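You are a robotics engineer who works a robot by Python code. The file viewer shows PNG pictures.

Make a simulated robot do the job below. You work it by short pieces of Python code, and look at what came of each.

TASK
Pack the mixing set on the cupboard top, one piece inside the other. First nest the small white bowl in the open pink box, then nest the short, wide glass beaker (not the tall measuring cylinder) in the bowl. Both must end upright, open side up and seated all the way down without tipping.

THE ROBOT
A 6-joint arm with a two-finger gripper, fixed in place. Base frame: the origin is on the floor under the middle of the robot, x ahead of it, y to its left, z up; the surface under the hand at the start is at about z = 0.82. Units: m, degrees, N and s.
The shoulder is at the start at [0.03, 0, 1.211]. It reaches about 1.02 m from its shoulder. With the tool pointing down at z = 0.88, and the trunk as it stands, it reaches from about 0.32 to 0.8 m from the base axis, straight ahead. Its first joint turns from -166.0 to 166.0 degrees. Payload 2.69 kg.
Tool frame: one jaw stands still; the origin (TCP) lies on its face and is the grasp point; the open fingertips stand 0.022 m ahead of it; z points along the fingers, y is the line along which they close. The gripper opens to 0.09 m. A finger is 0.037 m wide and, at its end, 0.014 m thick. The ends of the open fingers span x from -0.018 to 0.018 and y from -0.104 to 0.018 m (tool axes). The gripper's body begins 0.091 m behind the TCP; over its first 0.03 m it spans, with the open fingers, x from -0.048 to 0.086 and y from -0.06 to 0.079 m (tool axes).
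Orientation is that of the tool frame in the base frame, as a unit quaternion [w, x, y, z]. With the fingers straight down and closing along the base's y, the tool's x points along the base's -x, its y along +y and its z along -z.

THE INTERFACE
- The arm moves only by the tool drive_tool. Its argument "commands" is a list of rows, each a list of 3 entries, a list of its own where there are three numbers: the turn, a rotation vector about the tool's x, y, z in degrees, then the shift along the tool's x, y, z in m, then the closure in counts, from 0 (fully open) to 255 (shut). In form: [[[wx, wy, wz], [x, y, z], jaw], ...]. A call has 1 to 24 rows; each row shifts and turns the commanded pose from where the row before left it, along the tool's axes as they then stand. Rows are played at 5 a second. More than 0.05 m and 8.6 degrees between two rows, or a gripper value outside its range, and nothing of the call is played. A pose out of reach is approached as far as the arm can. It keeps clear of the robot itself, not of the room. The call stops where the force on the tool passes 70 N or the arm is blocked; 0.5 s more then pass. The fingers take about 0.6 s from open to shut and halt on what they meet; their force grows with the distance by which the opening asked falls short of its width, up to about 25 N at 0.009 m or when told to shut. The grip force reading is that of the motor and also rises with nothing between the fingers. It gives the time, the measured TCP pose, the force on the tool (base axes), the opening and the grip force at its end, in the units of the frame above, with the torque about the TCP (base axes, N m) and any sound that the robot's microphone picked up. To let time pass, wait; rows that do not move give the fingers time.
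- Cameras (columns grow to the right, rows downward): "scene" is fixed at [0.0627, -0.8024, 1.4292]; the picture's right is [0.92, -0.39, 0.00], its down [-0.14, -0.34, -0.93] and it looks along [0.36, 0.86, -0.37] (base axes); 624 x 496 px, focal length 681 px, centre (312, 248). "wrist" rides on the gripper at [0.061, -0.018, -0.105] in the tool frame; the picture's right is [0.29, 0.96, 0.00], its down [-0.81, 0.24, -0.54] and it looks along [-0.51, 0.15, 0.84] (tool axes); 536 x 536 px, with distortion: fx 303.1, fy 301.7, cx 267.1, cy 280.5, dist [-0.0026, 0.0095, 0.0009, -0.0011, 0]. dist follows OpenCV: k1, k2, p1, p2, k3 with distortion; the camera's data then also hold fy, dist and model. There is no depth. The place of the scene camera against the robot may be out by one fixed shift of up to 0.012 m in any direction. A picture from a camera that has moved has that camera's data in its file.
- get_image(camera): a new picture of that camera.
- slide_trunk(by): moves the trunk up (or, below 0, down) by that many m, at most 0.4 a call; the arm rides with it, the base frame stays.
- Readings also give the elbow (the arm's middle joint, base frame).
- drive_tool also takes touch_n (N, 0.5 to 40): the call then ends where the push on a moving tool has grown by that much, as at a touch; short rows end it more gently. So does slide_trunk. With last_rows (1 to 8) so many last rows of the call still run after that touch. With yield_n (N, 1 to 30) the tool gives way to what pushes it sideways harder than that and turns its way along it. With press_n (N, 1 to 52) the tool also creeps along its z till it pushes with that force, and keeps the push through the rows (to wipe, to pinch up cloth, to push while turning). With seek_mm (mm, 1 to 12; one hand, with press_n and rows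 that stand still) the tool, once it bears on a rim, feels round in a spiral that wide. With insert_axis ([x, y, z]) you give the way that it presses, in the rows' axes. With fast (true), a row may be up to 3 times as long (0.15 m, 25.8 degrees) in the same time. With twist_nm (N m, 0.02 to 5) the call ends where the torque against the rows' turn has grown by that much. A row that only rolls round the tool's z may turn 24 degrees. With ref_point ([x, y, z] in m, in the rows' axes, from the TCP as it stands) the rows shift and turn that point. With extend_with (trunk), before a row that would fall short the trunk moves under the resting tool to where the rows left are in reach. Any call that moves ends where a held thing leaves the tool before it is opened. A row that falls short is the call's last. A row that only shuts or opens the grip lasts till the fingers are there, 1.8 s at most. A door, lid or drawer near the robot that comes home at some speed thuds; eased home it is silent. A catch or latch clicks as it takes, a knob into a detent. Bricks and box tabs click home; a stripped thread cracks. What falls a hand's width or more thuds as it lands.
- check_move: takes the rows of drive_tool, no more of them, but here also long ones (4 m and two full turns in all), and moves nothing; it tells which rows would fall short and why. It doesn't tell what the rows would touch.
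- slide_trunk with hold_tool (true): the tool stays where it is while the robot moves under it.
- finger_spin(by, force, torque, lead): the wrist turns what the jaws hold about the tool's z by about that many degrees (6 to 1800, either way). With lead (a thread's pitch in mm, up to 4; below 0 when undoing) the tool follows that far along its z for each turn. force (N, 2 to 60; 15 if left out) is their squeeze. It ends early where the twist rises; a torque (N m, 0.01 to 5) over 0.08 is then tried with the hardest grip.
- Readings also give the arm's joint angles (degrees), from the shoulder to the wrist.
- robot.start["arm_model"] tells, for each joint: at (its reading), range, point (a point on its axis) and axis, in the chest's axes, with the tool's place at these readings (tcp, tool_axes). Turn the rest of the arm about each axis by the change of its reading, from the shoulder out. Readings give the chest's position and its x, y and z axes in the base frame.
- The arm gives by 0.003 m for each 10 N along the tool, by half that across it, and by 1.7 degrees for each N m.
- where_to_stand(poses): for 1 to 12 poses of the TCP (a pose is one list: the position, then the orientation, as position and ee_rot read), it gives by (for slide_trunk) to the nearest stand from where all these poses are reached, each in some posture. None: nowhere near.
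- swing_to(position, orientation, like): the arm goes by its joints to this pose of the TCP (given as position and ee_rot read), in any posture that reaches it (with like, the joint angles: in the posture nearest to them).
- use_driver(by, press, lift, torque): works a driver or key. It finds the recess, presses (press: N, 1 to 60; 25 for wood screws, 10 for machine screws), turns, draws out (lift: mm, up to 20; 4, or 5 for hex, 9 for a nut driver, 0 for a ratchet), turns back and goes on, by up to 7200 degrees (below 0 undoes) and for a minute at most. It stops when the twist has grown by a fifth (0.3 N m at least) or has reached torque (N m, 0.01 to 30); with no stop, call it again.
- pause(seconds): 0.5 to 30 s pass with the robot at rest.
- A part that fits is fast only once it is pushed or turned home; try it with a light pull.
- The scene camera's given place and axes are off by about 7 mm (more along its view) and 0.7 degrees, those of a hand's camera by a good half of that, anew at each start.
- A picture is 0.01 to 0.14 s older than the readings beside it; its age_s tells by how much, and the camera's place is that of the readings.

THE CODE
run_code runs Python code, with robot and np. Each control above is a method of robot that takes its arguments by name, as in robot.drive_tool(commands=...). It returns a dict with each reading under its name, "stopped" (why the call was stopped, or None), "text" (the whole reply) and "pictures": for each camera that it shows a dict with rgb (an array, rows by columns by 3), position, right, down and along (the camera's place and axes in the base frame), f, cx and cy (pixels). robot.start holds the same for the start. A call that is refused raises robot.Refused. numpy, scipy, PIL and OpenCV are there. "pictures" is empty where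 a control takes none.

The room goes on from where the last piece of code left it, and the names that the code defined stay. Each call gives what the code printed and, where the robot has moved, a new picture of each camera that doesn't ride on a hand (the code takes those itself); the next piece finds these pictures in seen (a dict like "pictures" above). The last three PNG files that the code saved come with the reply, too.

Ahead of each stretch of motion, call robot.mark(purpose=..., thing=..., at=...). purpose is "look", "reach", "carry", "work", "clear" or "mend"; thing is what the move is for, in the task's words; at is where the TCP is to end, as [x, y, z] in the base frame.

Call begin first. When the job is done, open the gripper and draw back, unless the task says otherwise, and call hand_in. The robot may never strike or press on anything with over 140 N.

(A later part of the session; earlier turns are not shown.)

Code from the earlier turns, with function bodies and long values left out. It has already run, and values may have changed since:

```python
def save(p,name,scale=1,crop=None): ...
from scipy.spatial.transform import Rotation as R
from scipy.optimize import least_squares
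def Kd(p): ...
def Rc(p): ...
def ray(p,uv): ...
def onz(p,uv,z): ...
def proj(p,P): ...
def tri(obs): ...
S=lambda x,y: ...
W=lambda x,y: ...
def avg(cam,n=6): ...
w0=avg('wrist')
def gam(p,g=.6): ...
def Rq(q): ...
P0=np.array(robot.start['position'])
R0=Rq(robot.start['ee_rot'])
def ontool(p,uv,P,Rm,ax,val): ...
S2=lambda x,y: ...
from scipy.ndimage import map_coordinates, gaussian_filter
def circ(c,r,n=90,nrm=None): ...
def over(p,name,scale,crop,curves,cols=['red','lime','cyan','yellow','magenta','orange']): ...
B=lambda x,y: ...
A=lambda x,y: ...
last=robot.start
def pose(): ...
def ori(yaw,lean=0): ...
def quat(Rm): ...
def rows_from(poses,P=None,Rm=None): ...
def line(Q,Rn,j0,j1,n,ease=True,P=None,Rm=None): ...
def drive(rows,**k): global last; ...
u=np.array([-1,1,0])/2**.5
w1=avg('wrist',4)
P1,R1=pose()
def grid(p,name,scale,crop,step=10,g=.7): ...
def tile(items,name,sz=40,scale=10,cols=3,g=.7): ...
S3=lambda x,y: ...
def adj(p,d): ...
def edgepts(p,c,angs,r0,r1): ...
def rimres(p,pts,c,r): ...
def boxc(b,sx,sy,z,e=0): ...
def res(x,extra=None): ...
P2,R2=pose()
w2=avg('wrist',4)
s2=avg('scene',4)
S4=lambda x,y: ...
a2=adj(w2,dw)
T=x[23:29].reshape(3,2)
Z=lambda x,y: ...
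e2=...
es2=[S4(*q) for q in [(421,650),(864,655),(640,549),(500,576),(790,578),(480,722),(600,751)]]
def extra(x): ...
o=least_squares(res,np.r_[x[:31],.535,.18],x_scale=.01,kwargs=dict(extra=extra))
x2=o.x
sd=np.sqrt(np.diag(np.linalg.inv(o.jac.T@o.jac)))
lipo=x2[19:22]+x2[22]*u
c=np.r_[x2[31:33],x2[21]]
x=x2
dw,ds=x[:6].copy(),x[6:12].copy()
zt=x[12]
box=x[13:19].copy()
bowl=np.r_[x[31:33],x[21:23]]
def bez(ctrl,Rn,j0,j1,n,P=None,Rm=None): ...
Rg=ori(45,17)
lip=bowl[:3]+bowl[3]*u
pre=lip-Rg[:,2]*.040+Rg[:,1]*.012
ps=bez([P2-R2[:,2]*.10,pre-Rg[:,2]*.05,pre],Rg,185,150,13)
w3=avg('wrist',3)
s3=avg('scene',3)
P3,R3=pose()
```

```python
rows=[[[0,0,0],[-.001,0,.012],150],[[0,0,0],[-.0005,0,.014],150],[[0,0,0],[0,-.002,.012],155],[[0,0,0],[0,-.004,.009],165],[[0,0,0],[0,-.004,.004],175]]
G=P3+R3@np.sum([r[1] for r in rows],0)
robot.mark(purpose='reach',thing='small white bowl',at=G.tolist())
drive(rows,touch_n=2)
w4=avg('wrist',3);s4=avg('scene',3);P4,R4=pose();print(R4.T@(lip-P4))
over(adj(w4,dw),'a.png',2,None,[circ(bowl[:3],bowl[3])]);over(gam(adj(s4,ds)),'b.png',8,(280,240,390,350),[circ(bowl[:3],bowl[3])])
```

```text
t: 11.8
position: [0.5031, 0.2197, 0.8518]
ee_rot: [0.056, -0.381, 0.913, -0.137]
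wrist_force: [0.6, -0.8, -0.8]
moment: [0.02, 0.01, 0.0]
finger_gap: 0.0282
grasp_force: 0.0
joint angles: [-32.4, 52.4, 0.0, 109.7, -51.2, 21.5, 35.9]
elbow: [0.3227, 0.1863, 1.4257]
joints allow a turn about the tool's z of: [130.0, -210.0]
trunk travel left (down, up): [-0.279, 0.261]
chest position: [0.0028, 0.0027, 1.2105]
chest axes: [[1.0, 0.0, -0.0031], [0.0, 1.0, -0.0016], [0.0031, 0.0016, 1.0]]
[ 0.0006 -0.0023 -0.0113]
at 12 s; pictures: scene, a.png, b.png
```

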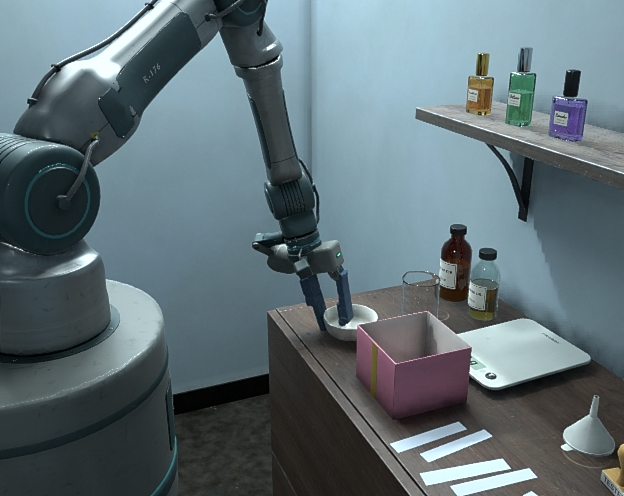

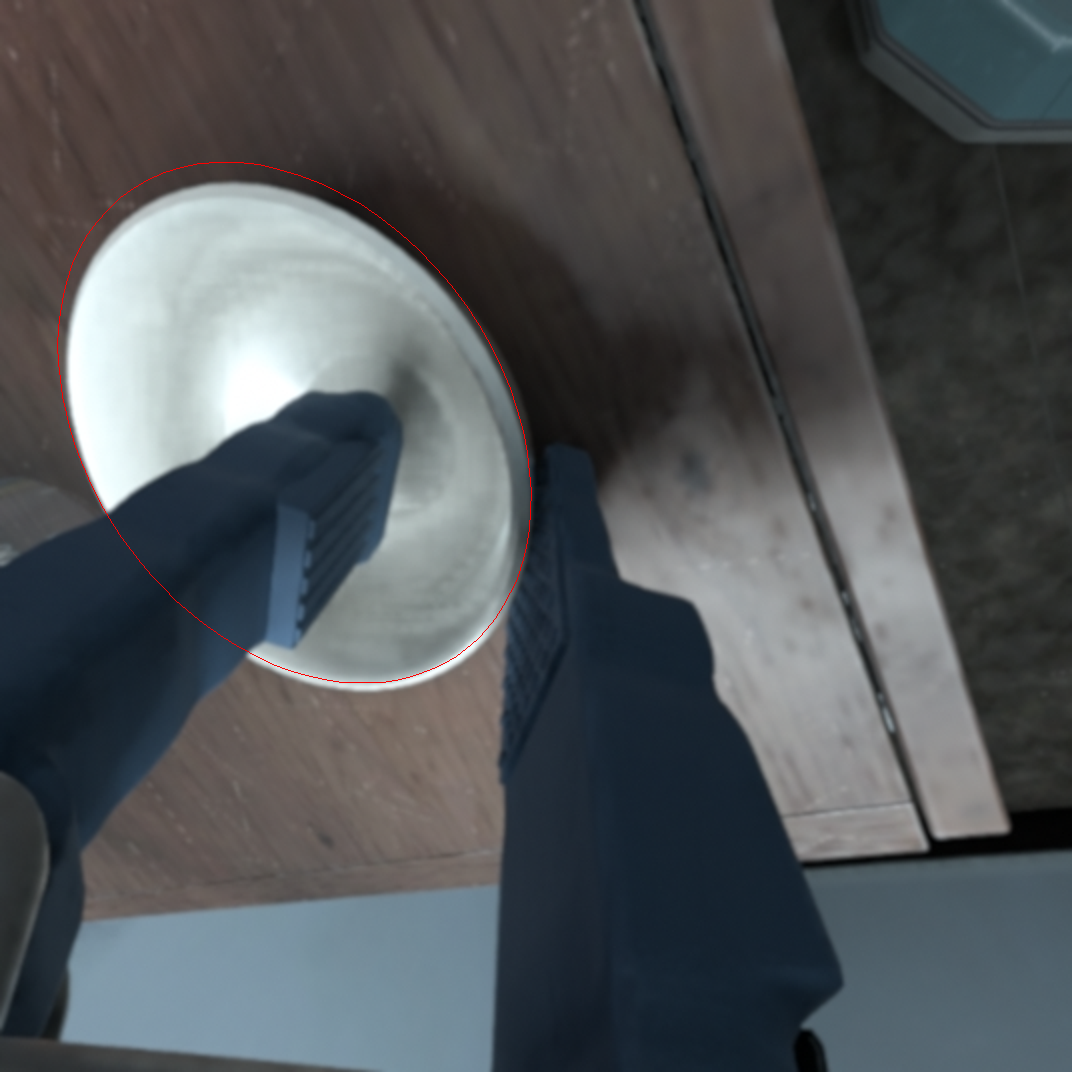

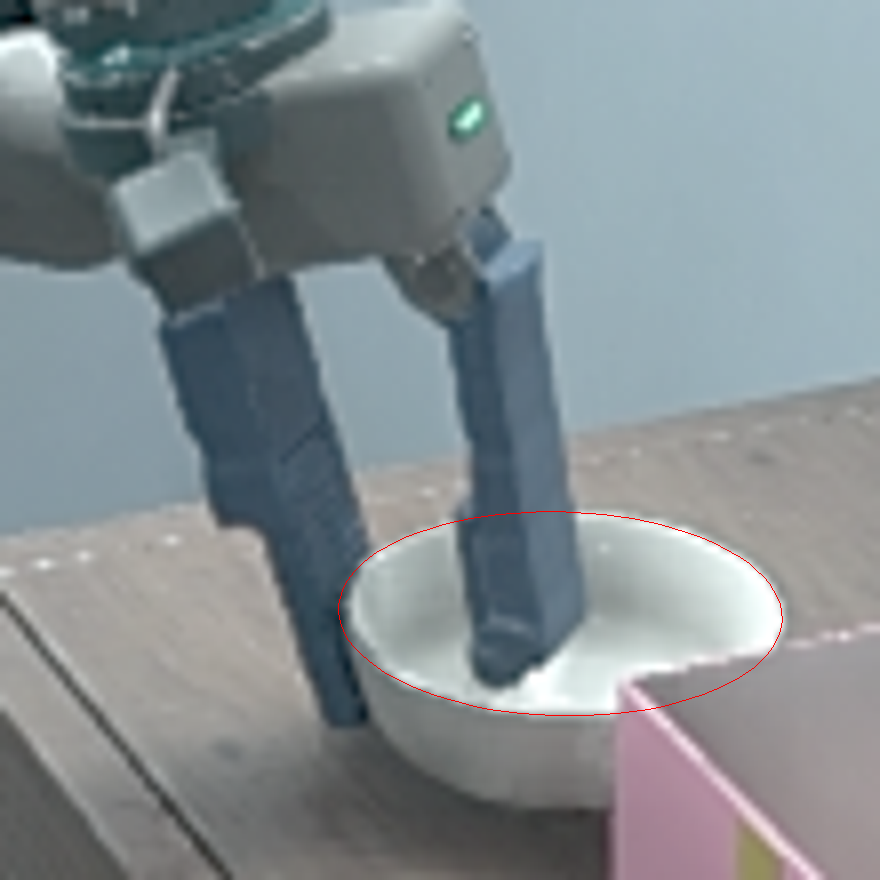

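```python
def snap(p,c,r,nrm=None,w=14,ok=lambda uv:True,n=48):
    C=circ(c,r,n+1,nrm)[:-1];uv=proj(p,C);t=np.roll(uv,-1,0)-np.roll(uv,1,0);nn=np.c_[t[:,1],-t[:,0]];nn/=np.linalg.norm(nn,axis=1)[:,None]
    if ((uv-uv.mean(0))*nn).sum()<0: nn=-nn
    g=gaussian_filter(p['rgb'].astype(float)[...,1],.5);out=[]
    for a,b in zip(uv,nn):
        if not ok(a): continue
        s=np.arange(-w,w,.1);v=map_coordinates(g,[a[1]+s*b[1],a[0]+s*b[0]],order=3);out.append(a+s[np.argmin(np.gradient(v))]*b)
    return np.array(out)
def cdist(p,pts,c,r,nrm=None):
    uv=proj(p,circ(c,r,721,nrm));pts=np.array(pts);i=np.linalg.norm(pts[:,None]-uv[None,:-1],axis=2).argmin(1)
    t=uv[i+1]-uv[i];t/=np.linalg.norm(t,axis=1)[:,None];e=pts-uv[i];return e[:,0]*t[:,1]-e[:,1]*t[:,0]
for w,P,Rm,ok in [(w3,P3,R3,lambda a:not(a[1]>208 and a[0]<172)),(w4,P4,R4,lambda a:not(a[1]>245 and a[0]<135))]:
    a=adj(w,dw);e=snap(a,bowl[:3],bowl[3],ok=ok)
    o=least_squares(lambda c:cdist(a,e,c,bowl[3]),bowl[:3],x_scale=.01,loss='soft_l1');print(o.x,np.abs(o.fun).mean(),Rm.T@(o.x+bowl[3]*u-P))
    o=least_squares(lambda c:cdist(a,e,c[:3],bowl[3],c[3:]),np.r_[bowl[:3],0,0],x_scale=.01,loss='soft_l1');print(o.x,np.abs(o.fun).mean())
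    print((proj(a,np.c_[x[23:29].reshape(3,2),[zt]*3])+.5)*2)
    print((proj(adj(s4,ds),[P+Rm@[.0155,0,.0215],P+Rm@[-.0155,0,.0215]])+.5-[280,240])*8)
```

```text
[0.5373 0.1861 0.8637] 0.17929021183176688 [-0.0018 -0.0116  0.0393]
[ 0.5374  0.186   0.8636  0.0067 -0.0084] 0.06908978117797594
[[874.3078 686.865 ]
 [816.6711 701.7878]
 [620.6564 394.9271]]
[[255.9791 535.0796]
 [305.7162 479.6074]]
[0.5389 0.1867 0.8623] 1.2425429278926252 [-0.002  -0.0014 -0.0106]
[ 0.5391  0.1863  0.8623  0.0155 -0.0058] 1.0850229279413075
[[1011.3898  829.7534]
 [ 930.8034  841.3164]
 [ 693.9548  464.1714]]
[[360.1358 729.6006]
 [407.1834 670.9169]]
at 12 s; pictures: none, as the robot has not moved
```

```python
rows=[[[0,0,0],[-.001,0,.0015],195],[[0,0,0],[-.0005,0,.0005],212],[[0,0,0],[0,0,0],226],[[0,0,0],[0,0,0],255],[[0,0,0],[0,0,0],255]]
robot.mark(purpose='reach',thing='small white bowl',at=(P4+R4@np.array([-.0015,0,.002])).tolist())
drive(rows)
w5=avg('wrist',3);s5=avg('scene',3);P5,R5=pose()
over(adj(w5,dw),'a.png',2,None,[circ([.5389,.1867,.8623],bowl[3])]);over(gam(adj(s5,ds)),'b.png',8,(280,240,390,350),[circ(bowl[:3],bowl[3])])
```

```text
t: 13.6
position: [0.5045, 0.2199, 0.8504]
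ee_rot: [0.057, -0.379, 0.914, -0.135]
wrist_force: [0.6, -0.7, 1.0]
mean force: [-0.17, -0.17, 0.01]
moment: [-0.03, -0.06, -0.02]
finger_gap: 0.0063
grasp_force: 24.6
joint angles: [-32.3, 52.7, 0.0, 109.4, -51.2, 21.3, 35.8]
elbow: [0.3241, 0.1844, 1.4255]
joints allow a turn about the tool's z of: [130.0, -210.0]
trunk travel left (down, up): [-0.279, 0.261]
chest position: [0.0026, 0.0027, 1.2105]
chest axes: [[1.0, 0.0, -0.003], [0.0, 1.0, -0.0015], [0.003, 0.0015, 1.0]]
at 14 s; pictures: scene, a.png, b.png
```

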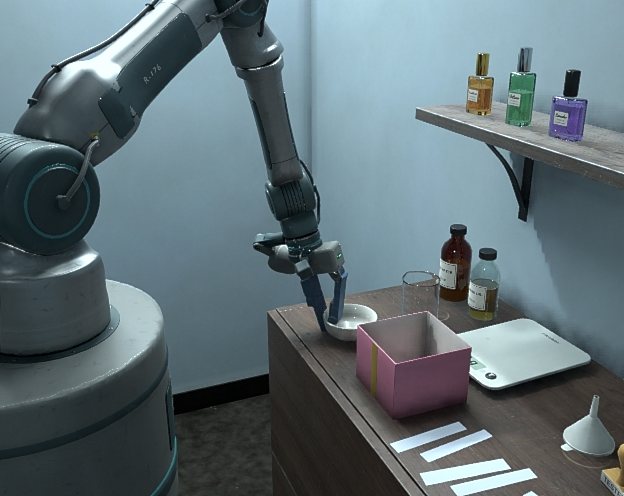

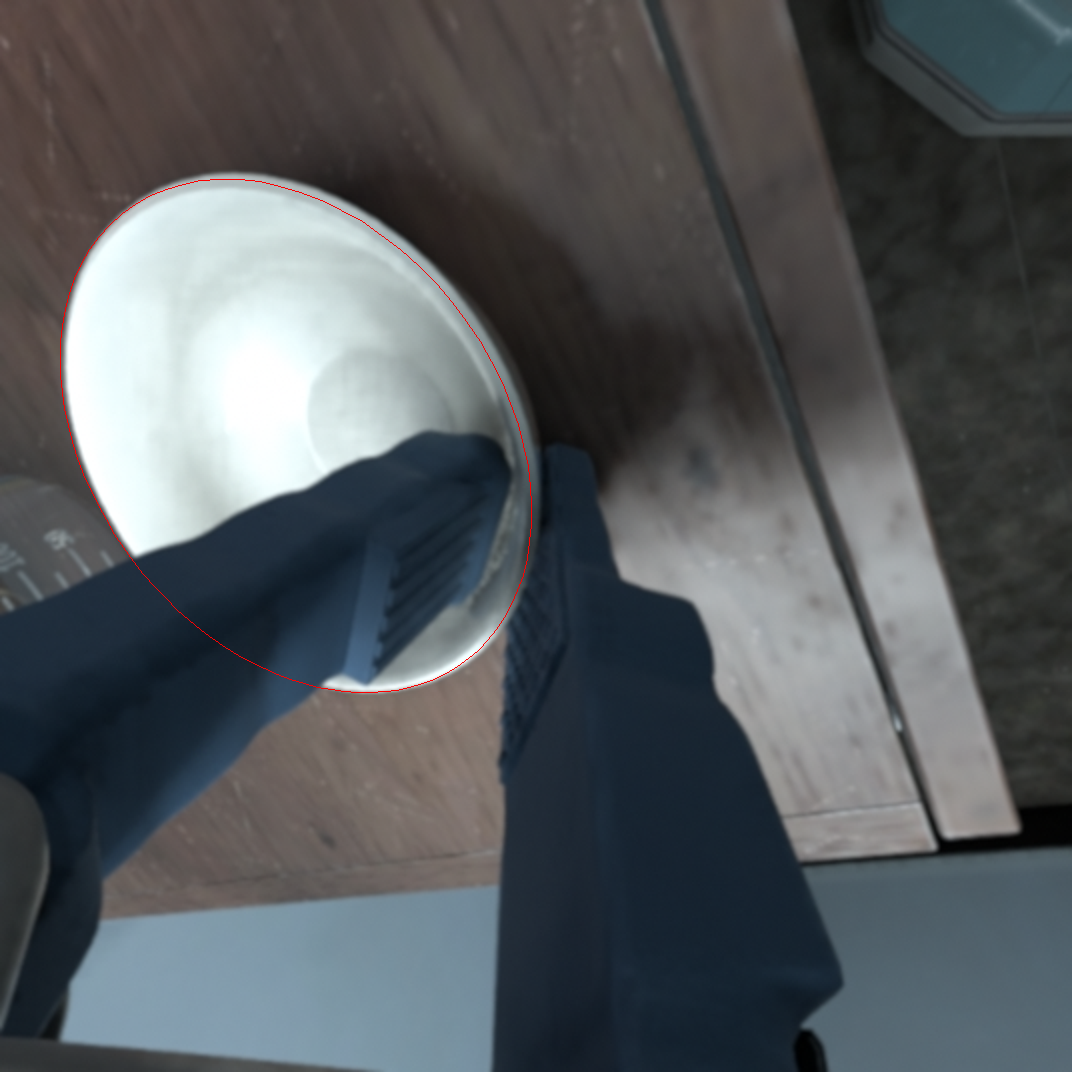

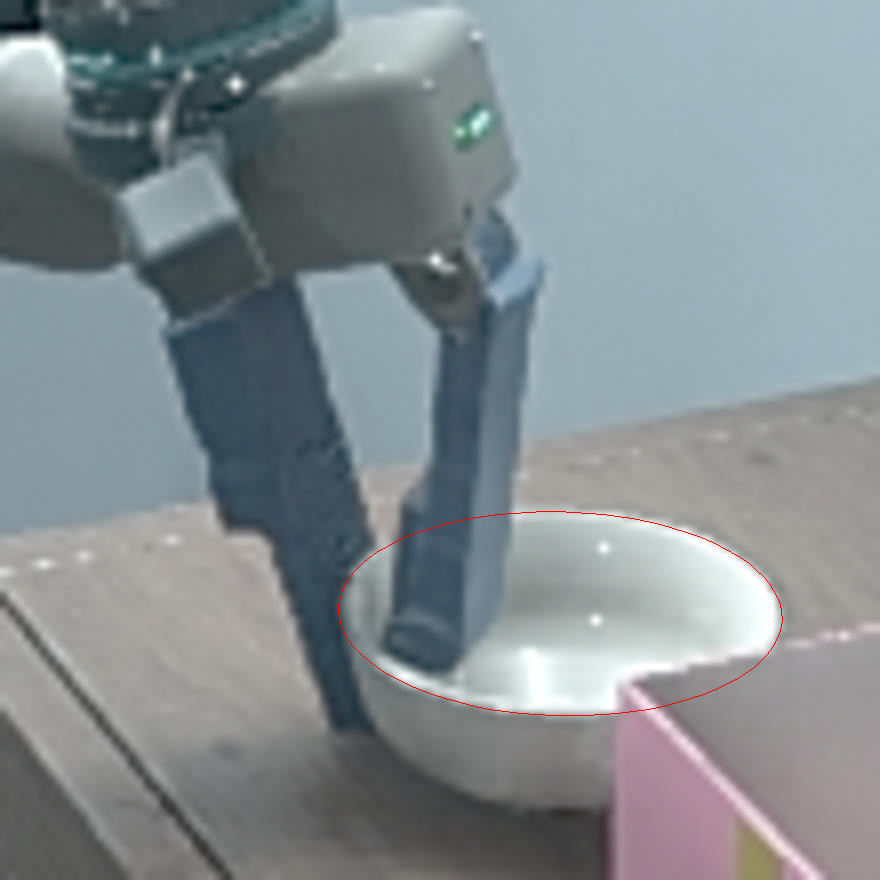

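```python
okb=lambda a:not(a[1]>268 and a[0]<190) and not (a[0]>252 and a[1]>180)
def fitbowl(w,c0,n0,ok=okb,wd=12):
    a=adj(w,dw);p=np.r_[c0,n0]
    for ww in (wd,5):
        e=snap(a,p[:3],bowl[3],p[3:],w=ww,ok=ok,n=72)
        o=least_squares(lambda c:cdist(a,e,c[:3],bowl[3],c[3:]),p,x_scale=.01,loss='soft_l1');p=o.x
    return p,np.abs(o.fun).mean()
pb,er=fitbowl(w5,[.538,.187,.8625],[0,0]);print(pb,er)
cb=R5.T@(pb[:3]-P5);nb=R5.T@np.array([0,0,1.]);print(cb,nb)
byaw=np.degrees(box[2]);Rp=ori(45+byaw,11);ub=ori(45+byaw)[:,1]
cen=np.r_[box[:2],0]-.0115*ub
Q=cen-Rp@cb;Q[2]=.975;print(Q)
robot.mark(purpose='carry',thing='small white bowl',at=Q.tolist())
drive(rows_from(line(P5+[0,0,.028],R5,255,255,4)))
w6=robot.get_image(camera='wrist')['pictures']['wrist'];P6,R6=pose()
p6,er=fitbowl(w6,P6+R6@cb,[0,0]);slip=R6.T@(p6[:3]-P6)-cb;print(p6,er,slip)
if np.linalg.norm(slip)<.004 and er<2 and last['finger_gap']>.004:
    ps=bez([P6+[0,0,.13],P6+[0,-.03,.15],Q+[0,.02,.05],Q],Rp,255,255,18)
    for q in ps: print(q[0]+q[1]@cb)
    drive(rows_from(ps))
w7=avg('wrist',4);s7=avg('scene',4);P7,R7=pose()
def nr(Rm): n=Rm@nb; v=np.cross([0,0,1],n); return (v/np.linalg.norm(v)*np.arccos(n[2]))[:2]
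def boxl(b,z,e=0): return np.array([boxc(b,*s,z,e) for s in [(1,1),(1,-1),(-1,-1),(-1,1),(1,1)]])
cv=[circ(P7+R7@cb,bowl[3],nrm=nr(R7)),boxl(box,box[5])]
over(adj(w7,dw),'a.png',2,None,cv);over(gam(adj(s7,ds)),'b.png',5,(320,210,500,430),cv)
```

```text
[ 0.5373  0.1866  0.8623  0.0059 -0.0035] 0.07266499271558376
[ 0.0003 -0.0482  0.0021] [-0.0019 -0.2898 -0.9571]
[0.5275 0.0184 0.975 ]
t: 14.7
position: [0.5033, 0.2205, 0.879]
ee_rot: [0.057, -0.38, 0.914, -0.134]
wrist_force: [-0.1, -0.3, -1.2]
moment: [0.05, 0.04, 0.01]
finger_gap: 0.0063
grasp_force: 25.0
joint angles: [-32.3, 48.9, 0.0, 110.7, -46.4, 22.8, 30.6]
elbow: [0.312, 0.1789, 1.4473]
joints allow a turn about the tool's z of: [140.0, -200.0]
trunk travel left (down, up): [-0.279, 0.261]
chest position: [0.0026, 0.0027, 1.2106]
chest axes: [[1.0, 0.0, -0.003], [0.0, 1.0, -0.0015], [0.003, 0.0015, 1.0]]
[ 0.537   0.1852  0.8918  0.0096 -0.0002] 0.07533040433352212 [ 0.0009 -0.0022 -0.0003]
[0.5362 0.1872 0.8936]
[0.5362 0.1871 0.9013]
[0.5362 0.1867 0.9135]
[0.5363 0.1856 0.9294]
[0.5364 0.183  0.9482]
[0.5369 0.1775 0.9691]
[0.5379 0.1667 0.9899]
[0.5399 0.1489 1.007 ]
[0.5427 0.1257 1.0175]
[0.5459 0.1006 1.022 ]
[0.5492 0.0756 1.0223]
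[0.5523 0.0521 1.0196]
[0.5551 0.0308 1.0146]
[0.5574 0.0127 1.0078]
[ 0.5591 -0.0014  0.9996]
[ 0.56   -0.0106  0.9913]
[ 0.5603 -0.0151  0.9847]
[ 0.5603 -0.0162  0.9821]
t: 19.4
position: [0.5303, 0.0195, 0.9748]
ee_rot: [0.038, -0.372, 0.923, -0.092]
wrist_force: [-0.6, -0.5, -1.7]
moment: [0.04, 0.04, -0.02]
finger_gap: 0.0063
grasp_force: 24.7
joint angles: [-6.4, 33.8, 0.0, 118.8, -24.4, 21.9, -15.2]
elbow: [0.2863, 0.0323, 1.5264]
joints allow a turn about the tool's z of: [190.0, -150.0]
trunk travel left (down, up): [-0.279, 0.261]
chest position: [0.0048, 0.0001, 1.2089]
chest axes: [[1.0, 0.0, -0.0031], [0.0, 1.0, -0.0003], [0.0031, 0.0003, 1.0]]
at 19 s; pictures: scene, a.png, b.png
```

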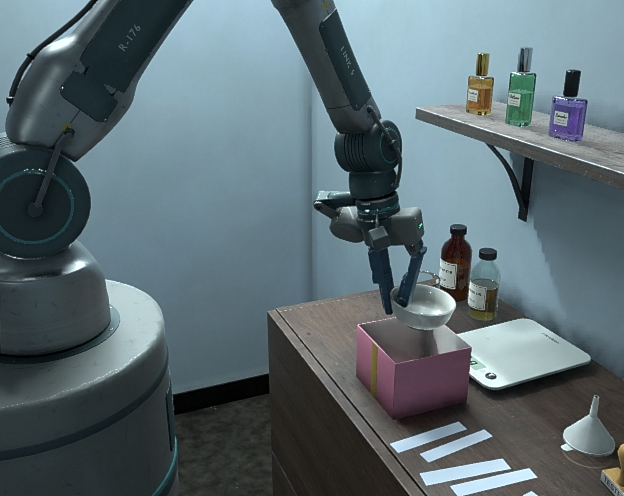

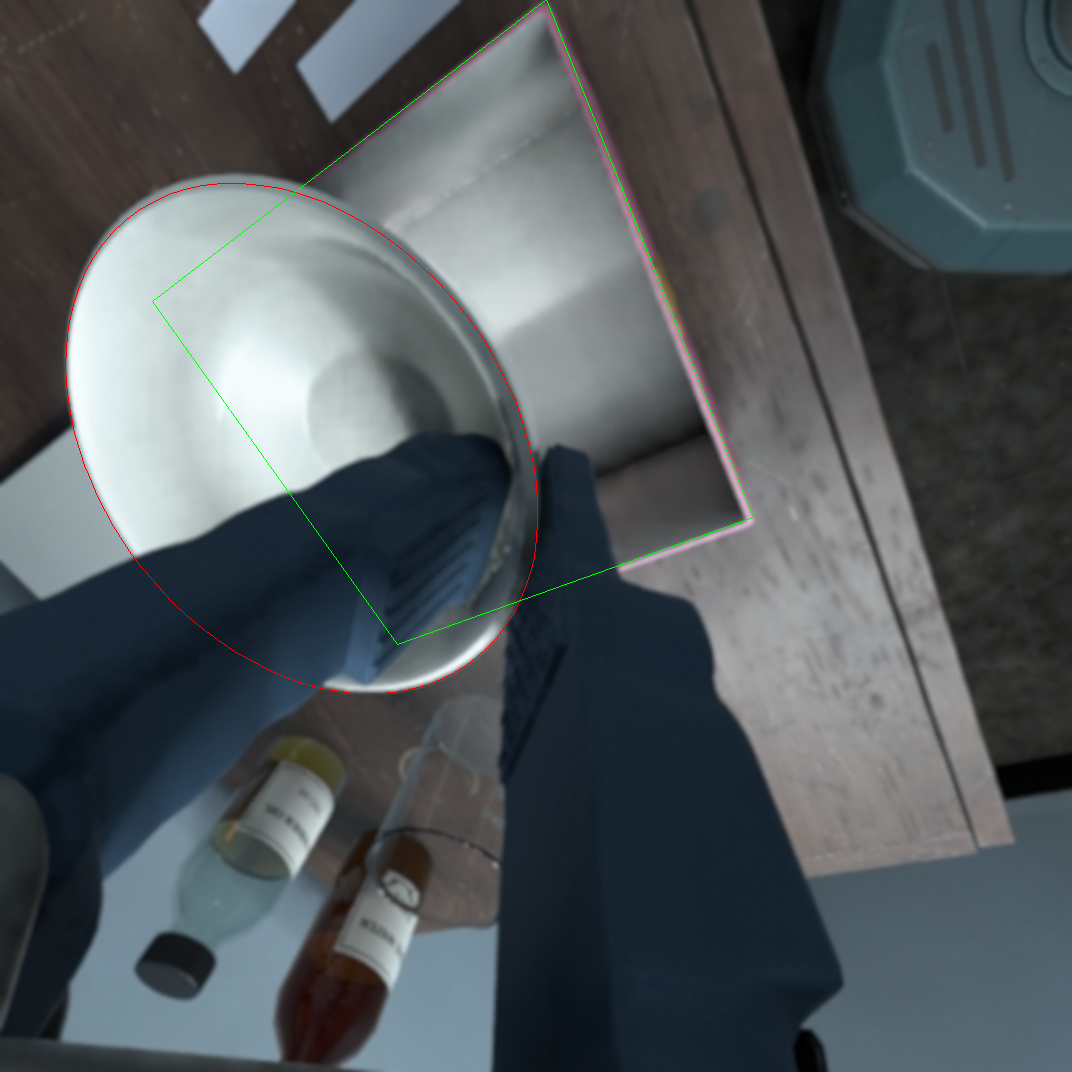

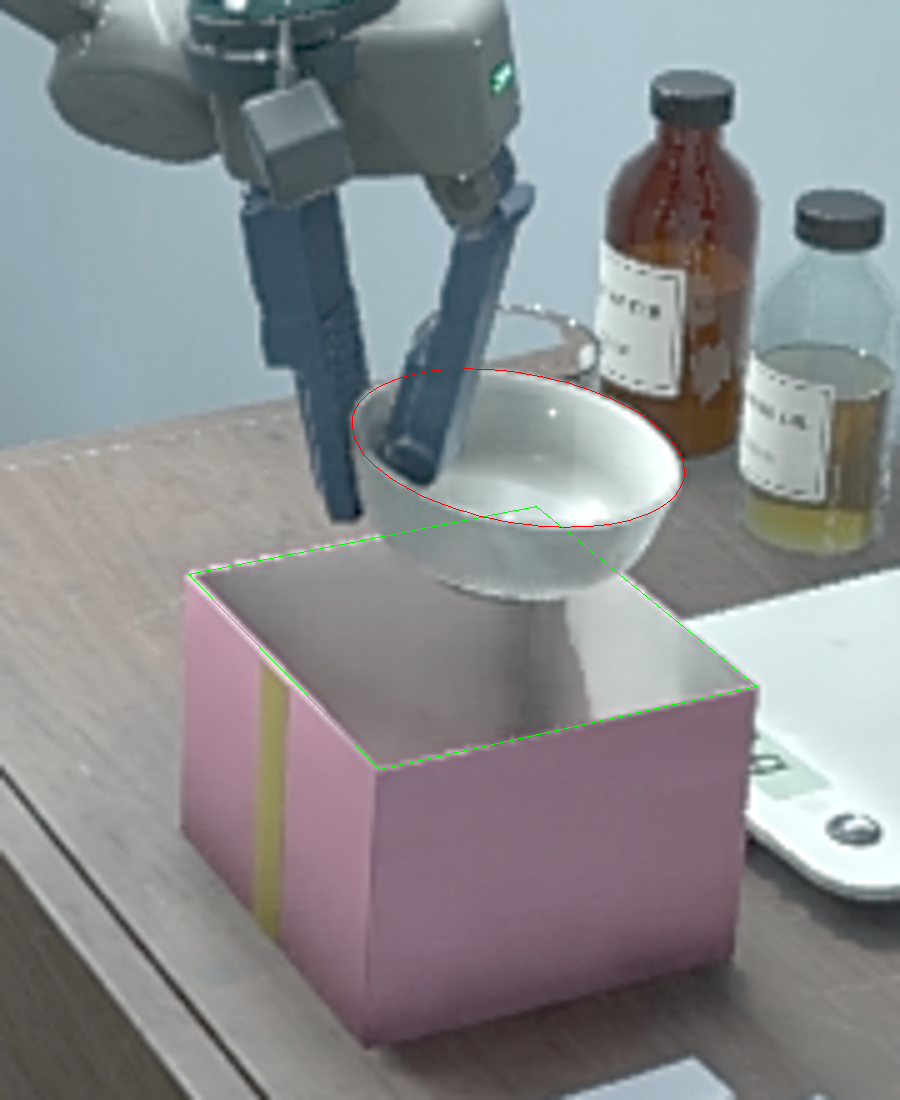

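```python
V=[(w0,P0,R0),(w1,P1,R1),(w2,P2,R2),(w3,P3,R3),(w4,P4,R4),(w5,P5,R5),(w6,P6,R6),(w7,P7,R7)]
ct=np.array([Rm.T@(w['position']-P) for w,P,Rm in V]);print(ct,ct.mean(0))
cr=R.from_matrix([Rm.T@Rc(w) for w,P,Rm in V]);crm=cr.mean();print(np.degrees((crm.inv()*cr).as_rotvec()).round(2))
ctm=ct.mean(0);crm=crm.as_matrix()
def tool_from_cam(w):
    Rm=Rc(w)@crm.T;return w['position']-Rm@ctm,Rm
Pc,Rcc=tool_from_cam(w7);print('tool by cam',Pc,P7)
p7,er=fitbowl(w7,Pc+Rcc@cb,nr(Rcc),ok=lambda a:okb(a) and not(a[0]>150 and a[1]<250) and not (a[1]>205 and a[0]<100));print(p7,er,Rcc.T@(p7[:3]-Pc))
Pc5,Rc5=tool_from_cam(w5);print(Rc5.T@(pb[:3]-Pc5))
a7=adj(w7,dw)
for uv,s in [(W(750,520),(-1,1)),(W(546,5),(-1,-1))]: print(onz(a7,uv,box[5]),boxc(box,*s,box[5]))
tile([(w7,W(750,520)),(w7,W(546,5)),(w7,W(400,120))],'a.png',g=1)
```

```text
[[ 0.0605 -0.0186 -0.1043]
 [ 0.0606 -0.0191 -0.1051]
 [ 0.0622 -0.0192 -0.105 ]
 [ 0.0621 -0.019  -0.1056]
 [ 0.0604 -0.0187 -0.1046]
 [ 0.0608 -0.0181 -0.1047]
 [ 0.0619 -0.0203 -0.1052]
 [ 0.0622 -0.0186 -0.1051]] [ 0.0613 -0.0189 -0.1049]
[[ 0.11  0.02  0.11]
 [ 0.07 -0.09 -0.05]
 [-0.02  0.05  0.08]
 [-0.1  -0.1  -0.09]
 [-0.05 -0.01  0.1 ]
 [ 0.03  0.   -0.09]
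 [ 0.02  0.   -0.13]
 [-0.07  0.12  0.07]]
tool by cam [0.5292 0.0194 0.9749] [0.5303 0.0195 0.9748]
[ 0.5622 -0.0161  0.9825  0.0834  0.0701] 0.18015955976344972 [ 0.0008 -0.049   0.002 ]
[ 0.0009 -0.049   0.0018]
[0.4904 0.058  0.9175] [0.4893 0.0577 0.9175]
[ 0.4874 -0.0703  0.9175] [ 0.4868 -0.0711  0.9175]
at 19 s; pictures: a.png
```

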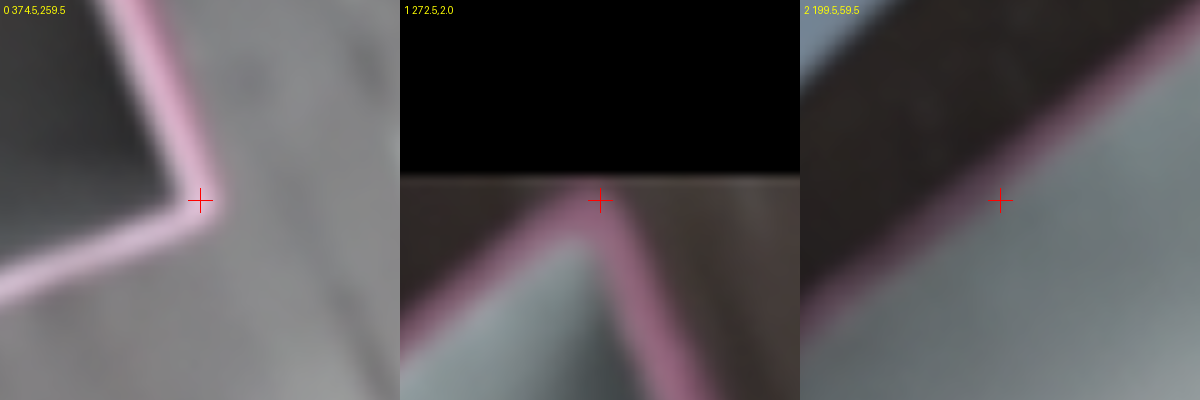

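```python
cb=np.array([.0008,-.049,.002]);bx=box.copy();bx[:2]+=[.0008,.0006];h=.0632
Rb=R.from_rotvec([0,0,bx[2]]).as_matrix()
def clear(Q,Rm):
    rim=circ(Q+Rm@cb,bowl[3],nrm=nr(Rm));foot=circ(Q+Rm@(cb-nb*.042),.021,nrm=nr(Rm))
    F=np.array([Q+Rm@[sx*.0185,.018,z] for sx in(-1,1) for z in np.arange(-.09,.023,.001)]);F=F[F[:,2]<bx[5]]
    f=lambda X: h-np.abs((X-np.r_[bx[:2],0])@Rb)[:,:2].max() if len(X) else 1
    return round(f(rim),4),round(f(F),4),round(foot[:,2].min(),4)
def place(lean,s,z):
    Rm=ori(45+byaw,lean);Q=np.r_[bx[:2],0]+s*ub-Rm@cb;Q[2]=z;return Q,Rm
for lean in (9,11,13,15):
    for s in (-.008,-.010,-.012): print(lean,s,clear(*place(lean,s,.8525+.07*np.sin(np.radians(17-lean)))))
```

```text
9 -0.008 (np.float64(0.0073), np.float64(0.0018), np.float64(0.8235))
9 -0.01 (np.float64(0.0059), np.float64(0.0032), np.float64(0.8235))
9 -0.012 (np.float64(0.0045), np.float64(0.0046), np.float64(0.8235))
11 -0.008 (np.float64(0.0072), np.float64(0.0001), np.float64(0.8233))
11 -0.01 (np.float64(0.0058), np.float64(0.0015), np.float64(0.8233))
11 -0.012 (np.float64(0.0044), np.float64(0.0029), np.float64(0.8233))
13 -0.008 (np.float64(0.0072), np.float64(-0.0016), np.float64(0.8231))
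13 -0.01 (np.float64(0.0058), np.float64(-0.0002), np.float64(0.8231))
13 -0.012 (np.float64(0.0043), np.float64(0.0012), np.float64(0.8231))
15 -0.008 (np.float64(0.0071), np.float64(-0.0035), np.float64(0.823))
15 -0.01 (np.float64(0.0057), np.float64(-0.0021), np.float64(0.823))
15 -0.012 (np.float64(0.0043), np.float64(-0.0007), np.float64(0.823))
at 19 s; pictures: none, as the robot has not moved
```

```python
ps=[place(l,s,z)+(255,) for l,s,z in [(10.5,-.010,.968),(9.8,-.0075,.955),(9.2,-.006,.94),(9,-.006,.925),(9,-.006,.91),(9,-.008,.898),(9,-.010,.890)]]
robot.mark(purpose='carry',thing='small white bowl',at=place(9,-.0115,.861)[0].tolist())
drive(rows_from(ps,Pc,Rcc),touch_n=2)
w8=avg('wrist',4);s8=avg('scene',4);P8,R8=pose();Pc,Rcc=tool_from_cam(w8);print(Pc,ps[-1][0],clear(Pc,Rcc))
cv=[circ(Pc+Rcc@cb,bowl[3],nrm=nr(Rcc)),boxl(bx,bx[5])]
over(gam(adj(w8,dw),.7),'a.png',2,None,cv);over(gam(adj(s8,ds)),'b.png',5,(320,210,500,430),[boxl(box,box[5])])
```

```text
t: 23.2
position: [0.5251, 0.0217, 0.8913]
ee_rot: [0.028, -0.373, 0.925, -0.074]
wrist_force: [0.1, 0.4, -0.4]
moment: [0.03, 0.08, -0.01]
finger_gap: 0.0063
grasp_force: 25.2
joint angles: [-6.0, 44.8, 0.0, 116.9, -30.4, 14.7, -8.7]
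elbow: [0.3429, 0.0346, 1.4718]
joints allow a turn about the tool's z of: [180.0, -160.0]
trunk travel left (down, up): [-0.279, 0.261]
chest position: [0.0052, -0.0, 1.2089]
chest axes: [[1.0, 0.0, -0.0035], [0.0, 1.0, -0.0003], [0.0035, 0.0003, 1.0]]
[0.5264 0.0201 0.8906] [0.5269 0.0211 0.89  ] (np.float64(0.005), np.float64(0.007), np.float64(0.852))
at 23 s; pictures: scene, a.png, b.png
```

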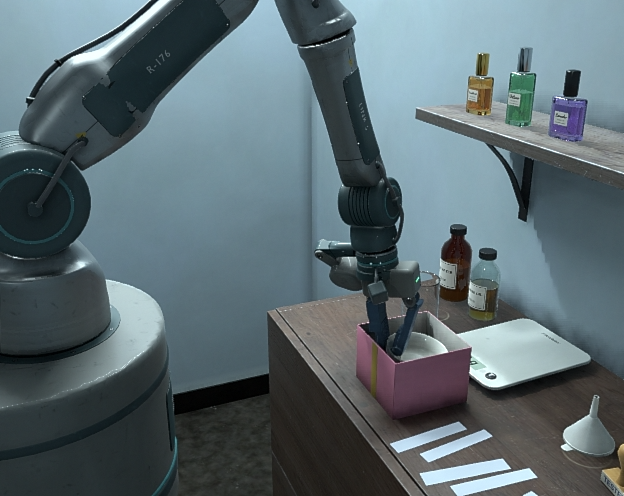

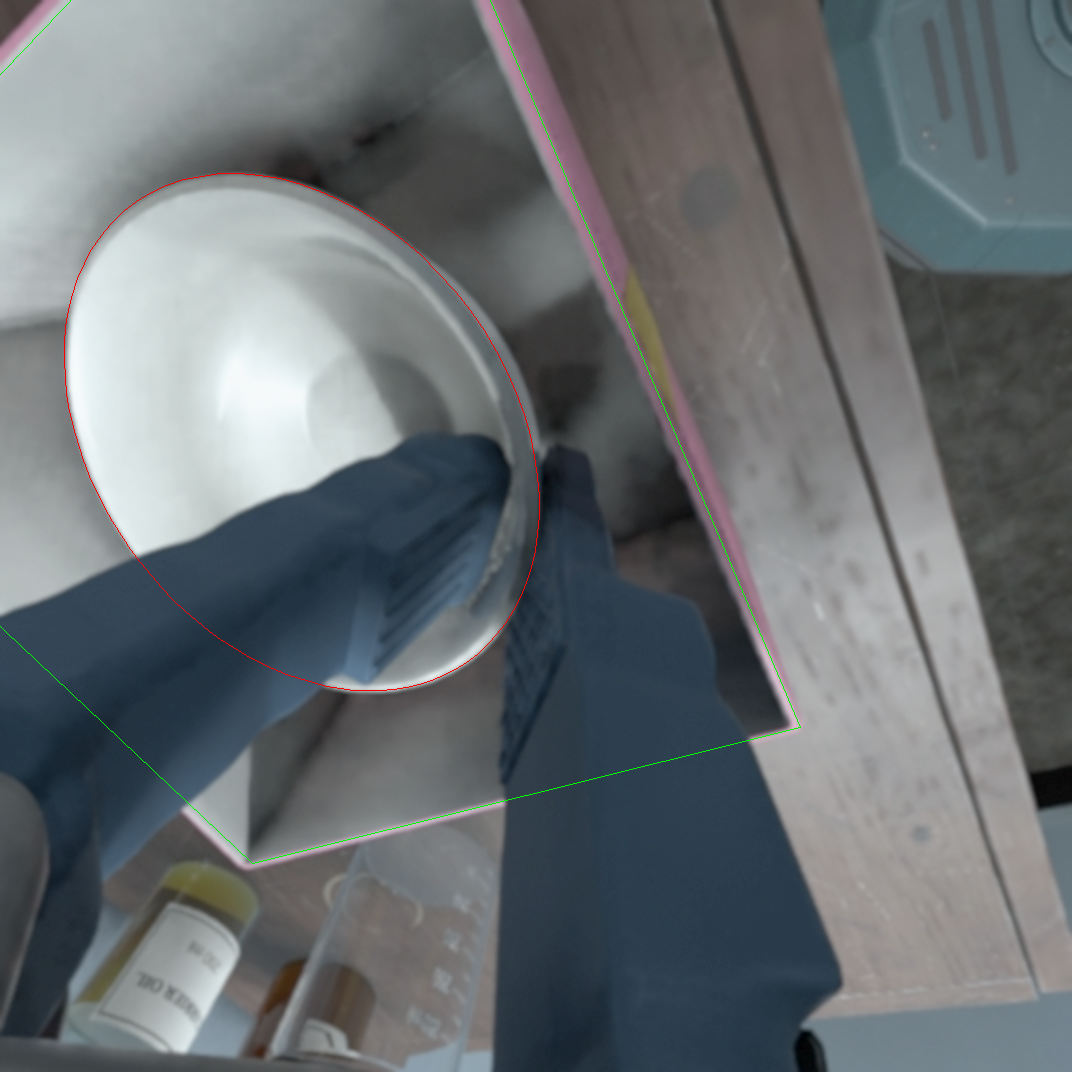

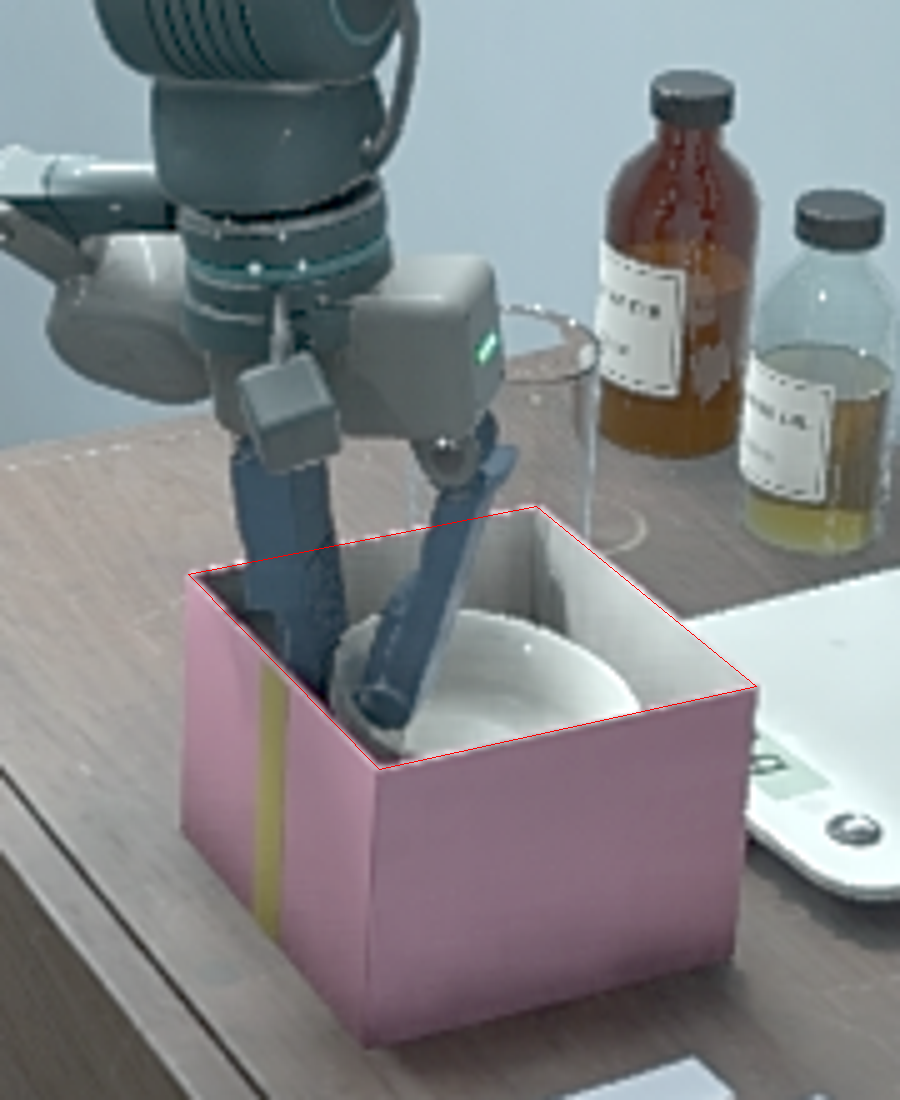

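```python
ps=[(Pc+np.array([.0008,0,0])*min(1,d/.012)-[0,0,d],Rcc,255) for d in (.006,.013,.019,.023,.0255,.0275,.029,.0305,.032,.0335)]
drive(rows_from(ps,Pc,Rcc),touch_n=1.8)
w9=avg('wrist',4);s9=avg('scene',4);P9,R9=pose();Pc,Rcc=tool_from_cam(w9);print(Pc,clear(Pc,Rcc))
cv=[circ(Pc+Rcc@cb,bowl[3],nrm=nr(Rcc)),boxl(bx,bx[5])]
over(gam(adj(w9,dw),.7),'a.png',2,None,cv);over(gam(adj(s9,ds)),'b.png',5,(320,210,500,430),[boxl(box,box[5])])
```

```text
t: 25.4
position: [0.5281, 0.0198, 0.8627]
ee_rot: [0.028, -0.374, 0.924, -0.077]
wrist_force: [0.4, 0.3, -0.6]
moment: [-0.05, 0.0, 0.03]
finger_gap: 0.0063
grasp_force: 24.9
joint angles: [-5.9, 48.4, 0.0, 115.6, -36.3, 12.6, -2.8]
elbow: [0.3578, 0.0336, 1.4501]
joints allow a turn about the tool's z of: [180.0, -170.0]
trunk travel left (down, up): [-0.279, 0.261]
chest position: [0.005, 0.0001, 1.2089]
chest axes: [[1.0, 0.0, -0.0033], [0.0, 1.0, -0.0003], [0.0033, 0.0003, 1.0]]
stopped in row 8: the force on the tool changed by as much as was asked; the commanded pose now lies on the row's line, as far along as the tool got
[0.5287 0.0207 0.8642] (np.float64(0.004), np.float64(0.0034), np.float64(0.8257))
at 25 s; pictures: scene, a.png, b.png
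```

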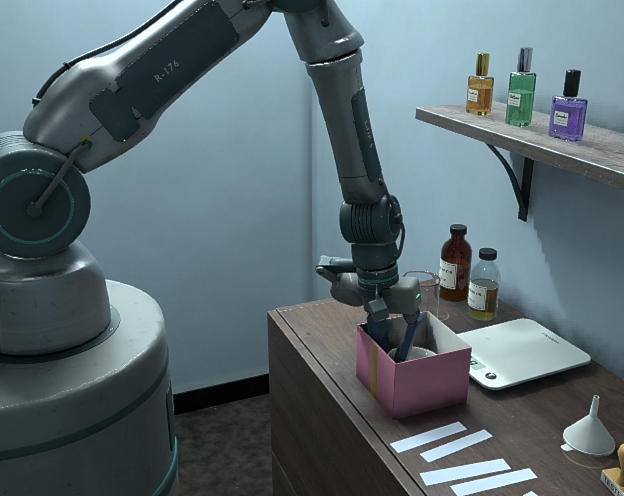

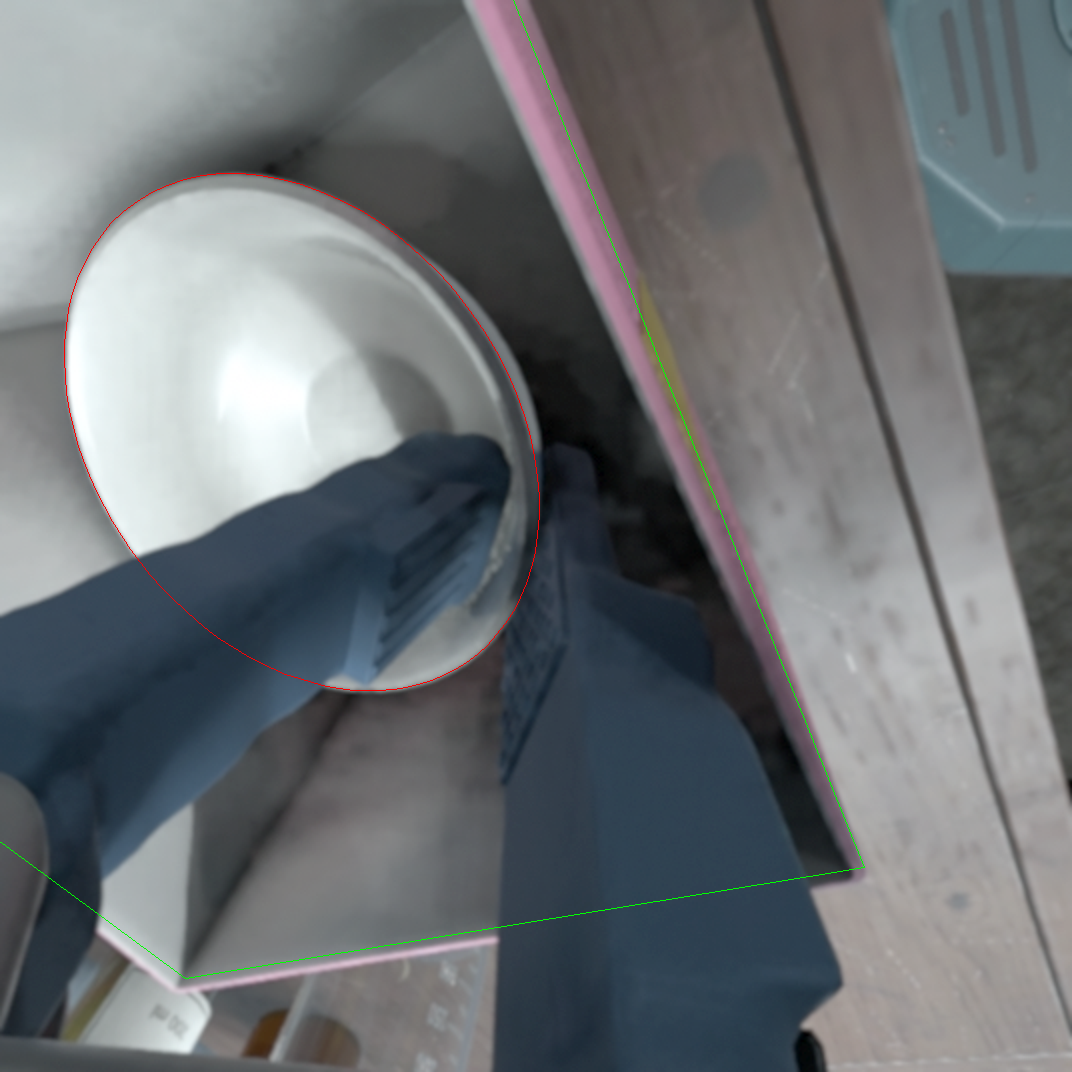

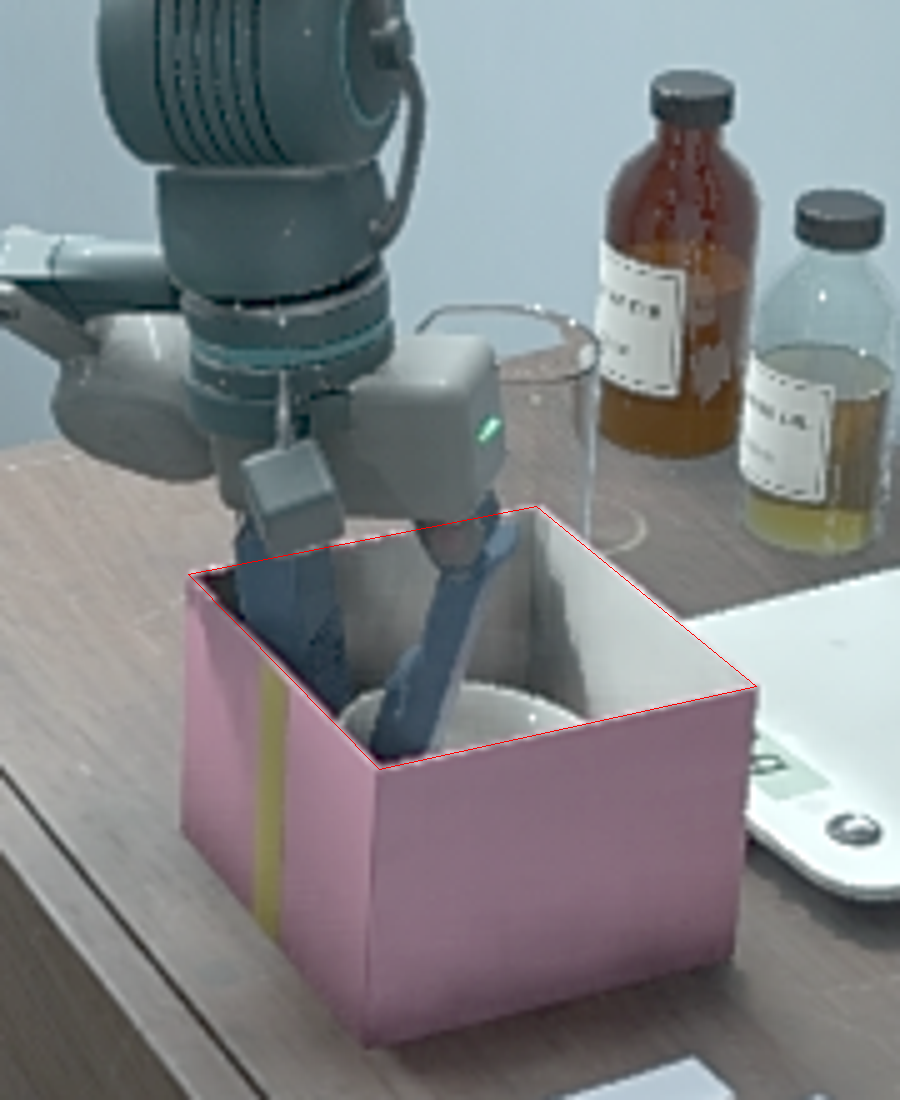

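```python
robot.mark(purpose='clear',thing='small white bowl',at=P9.tolist())
dn=(Rcc.T@np.array([0,0,-.0006])).tolist()
drive([[[0,0,0],dn,240],[[0,0,0],[0,0,0],220],[[0,0,0],[0,0,0],208],[[0,0,0],[0,0,0],195],[[0,0,0],[0,0,0],185]])
w10=avg('wrist',4);s10=avg('scene',4);P10,R10=pose();Pc,Rcc=tool_from_cam(w10)
cv=[circ(Pc+Rcc@cb,bowl[3],nrm=nr(Rcc)),boxl(bx,bx[5])]
over(gam(adj(w10,dw),.7),'a.png',2,None,cv);over(gam(adj(s10,ds)),'b.png',5,(320,210,500,430),[boxl(box,box[5])])
save(gam(w7,.7),'c.png',7,(150,335,270,480))
```

```text
t: 26.5
position: [0.5253, 0.0184, 0.8637]
ee_rot: [0.029, -0.373, 0.925, -0.072]
wrist_force: [-0.1, 0.9, 0.0]
mean force: [-0.15, 0.31, -0.2]
moment: [0.0, 0.03, 0.03]
finger_gap: 0.0243
grasp_force: 0.1
joint angles: [-5.7, 48.3, 0.0, 115.9, -35.1, 12.2, -4.3]
elbow: [0.3583, 0.036, 1.451]
joints allow a turn about the tool's z of: [180.0, -170.0]
trunk travel left (down, up): [-0.279, 0.261]
chest position: [0.005, 0.0001, 1.2089]
chest axes: [[1.0, 0.0, -0.0033], [0.0, 1.0, -0.0003], [0.0033, 0.0003, 1.0]]
at 27 s; pictures: scene, a.png, b.png, c.png
```

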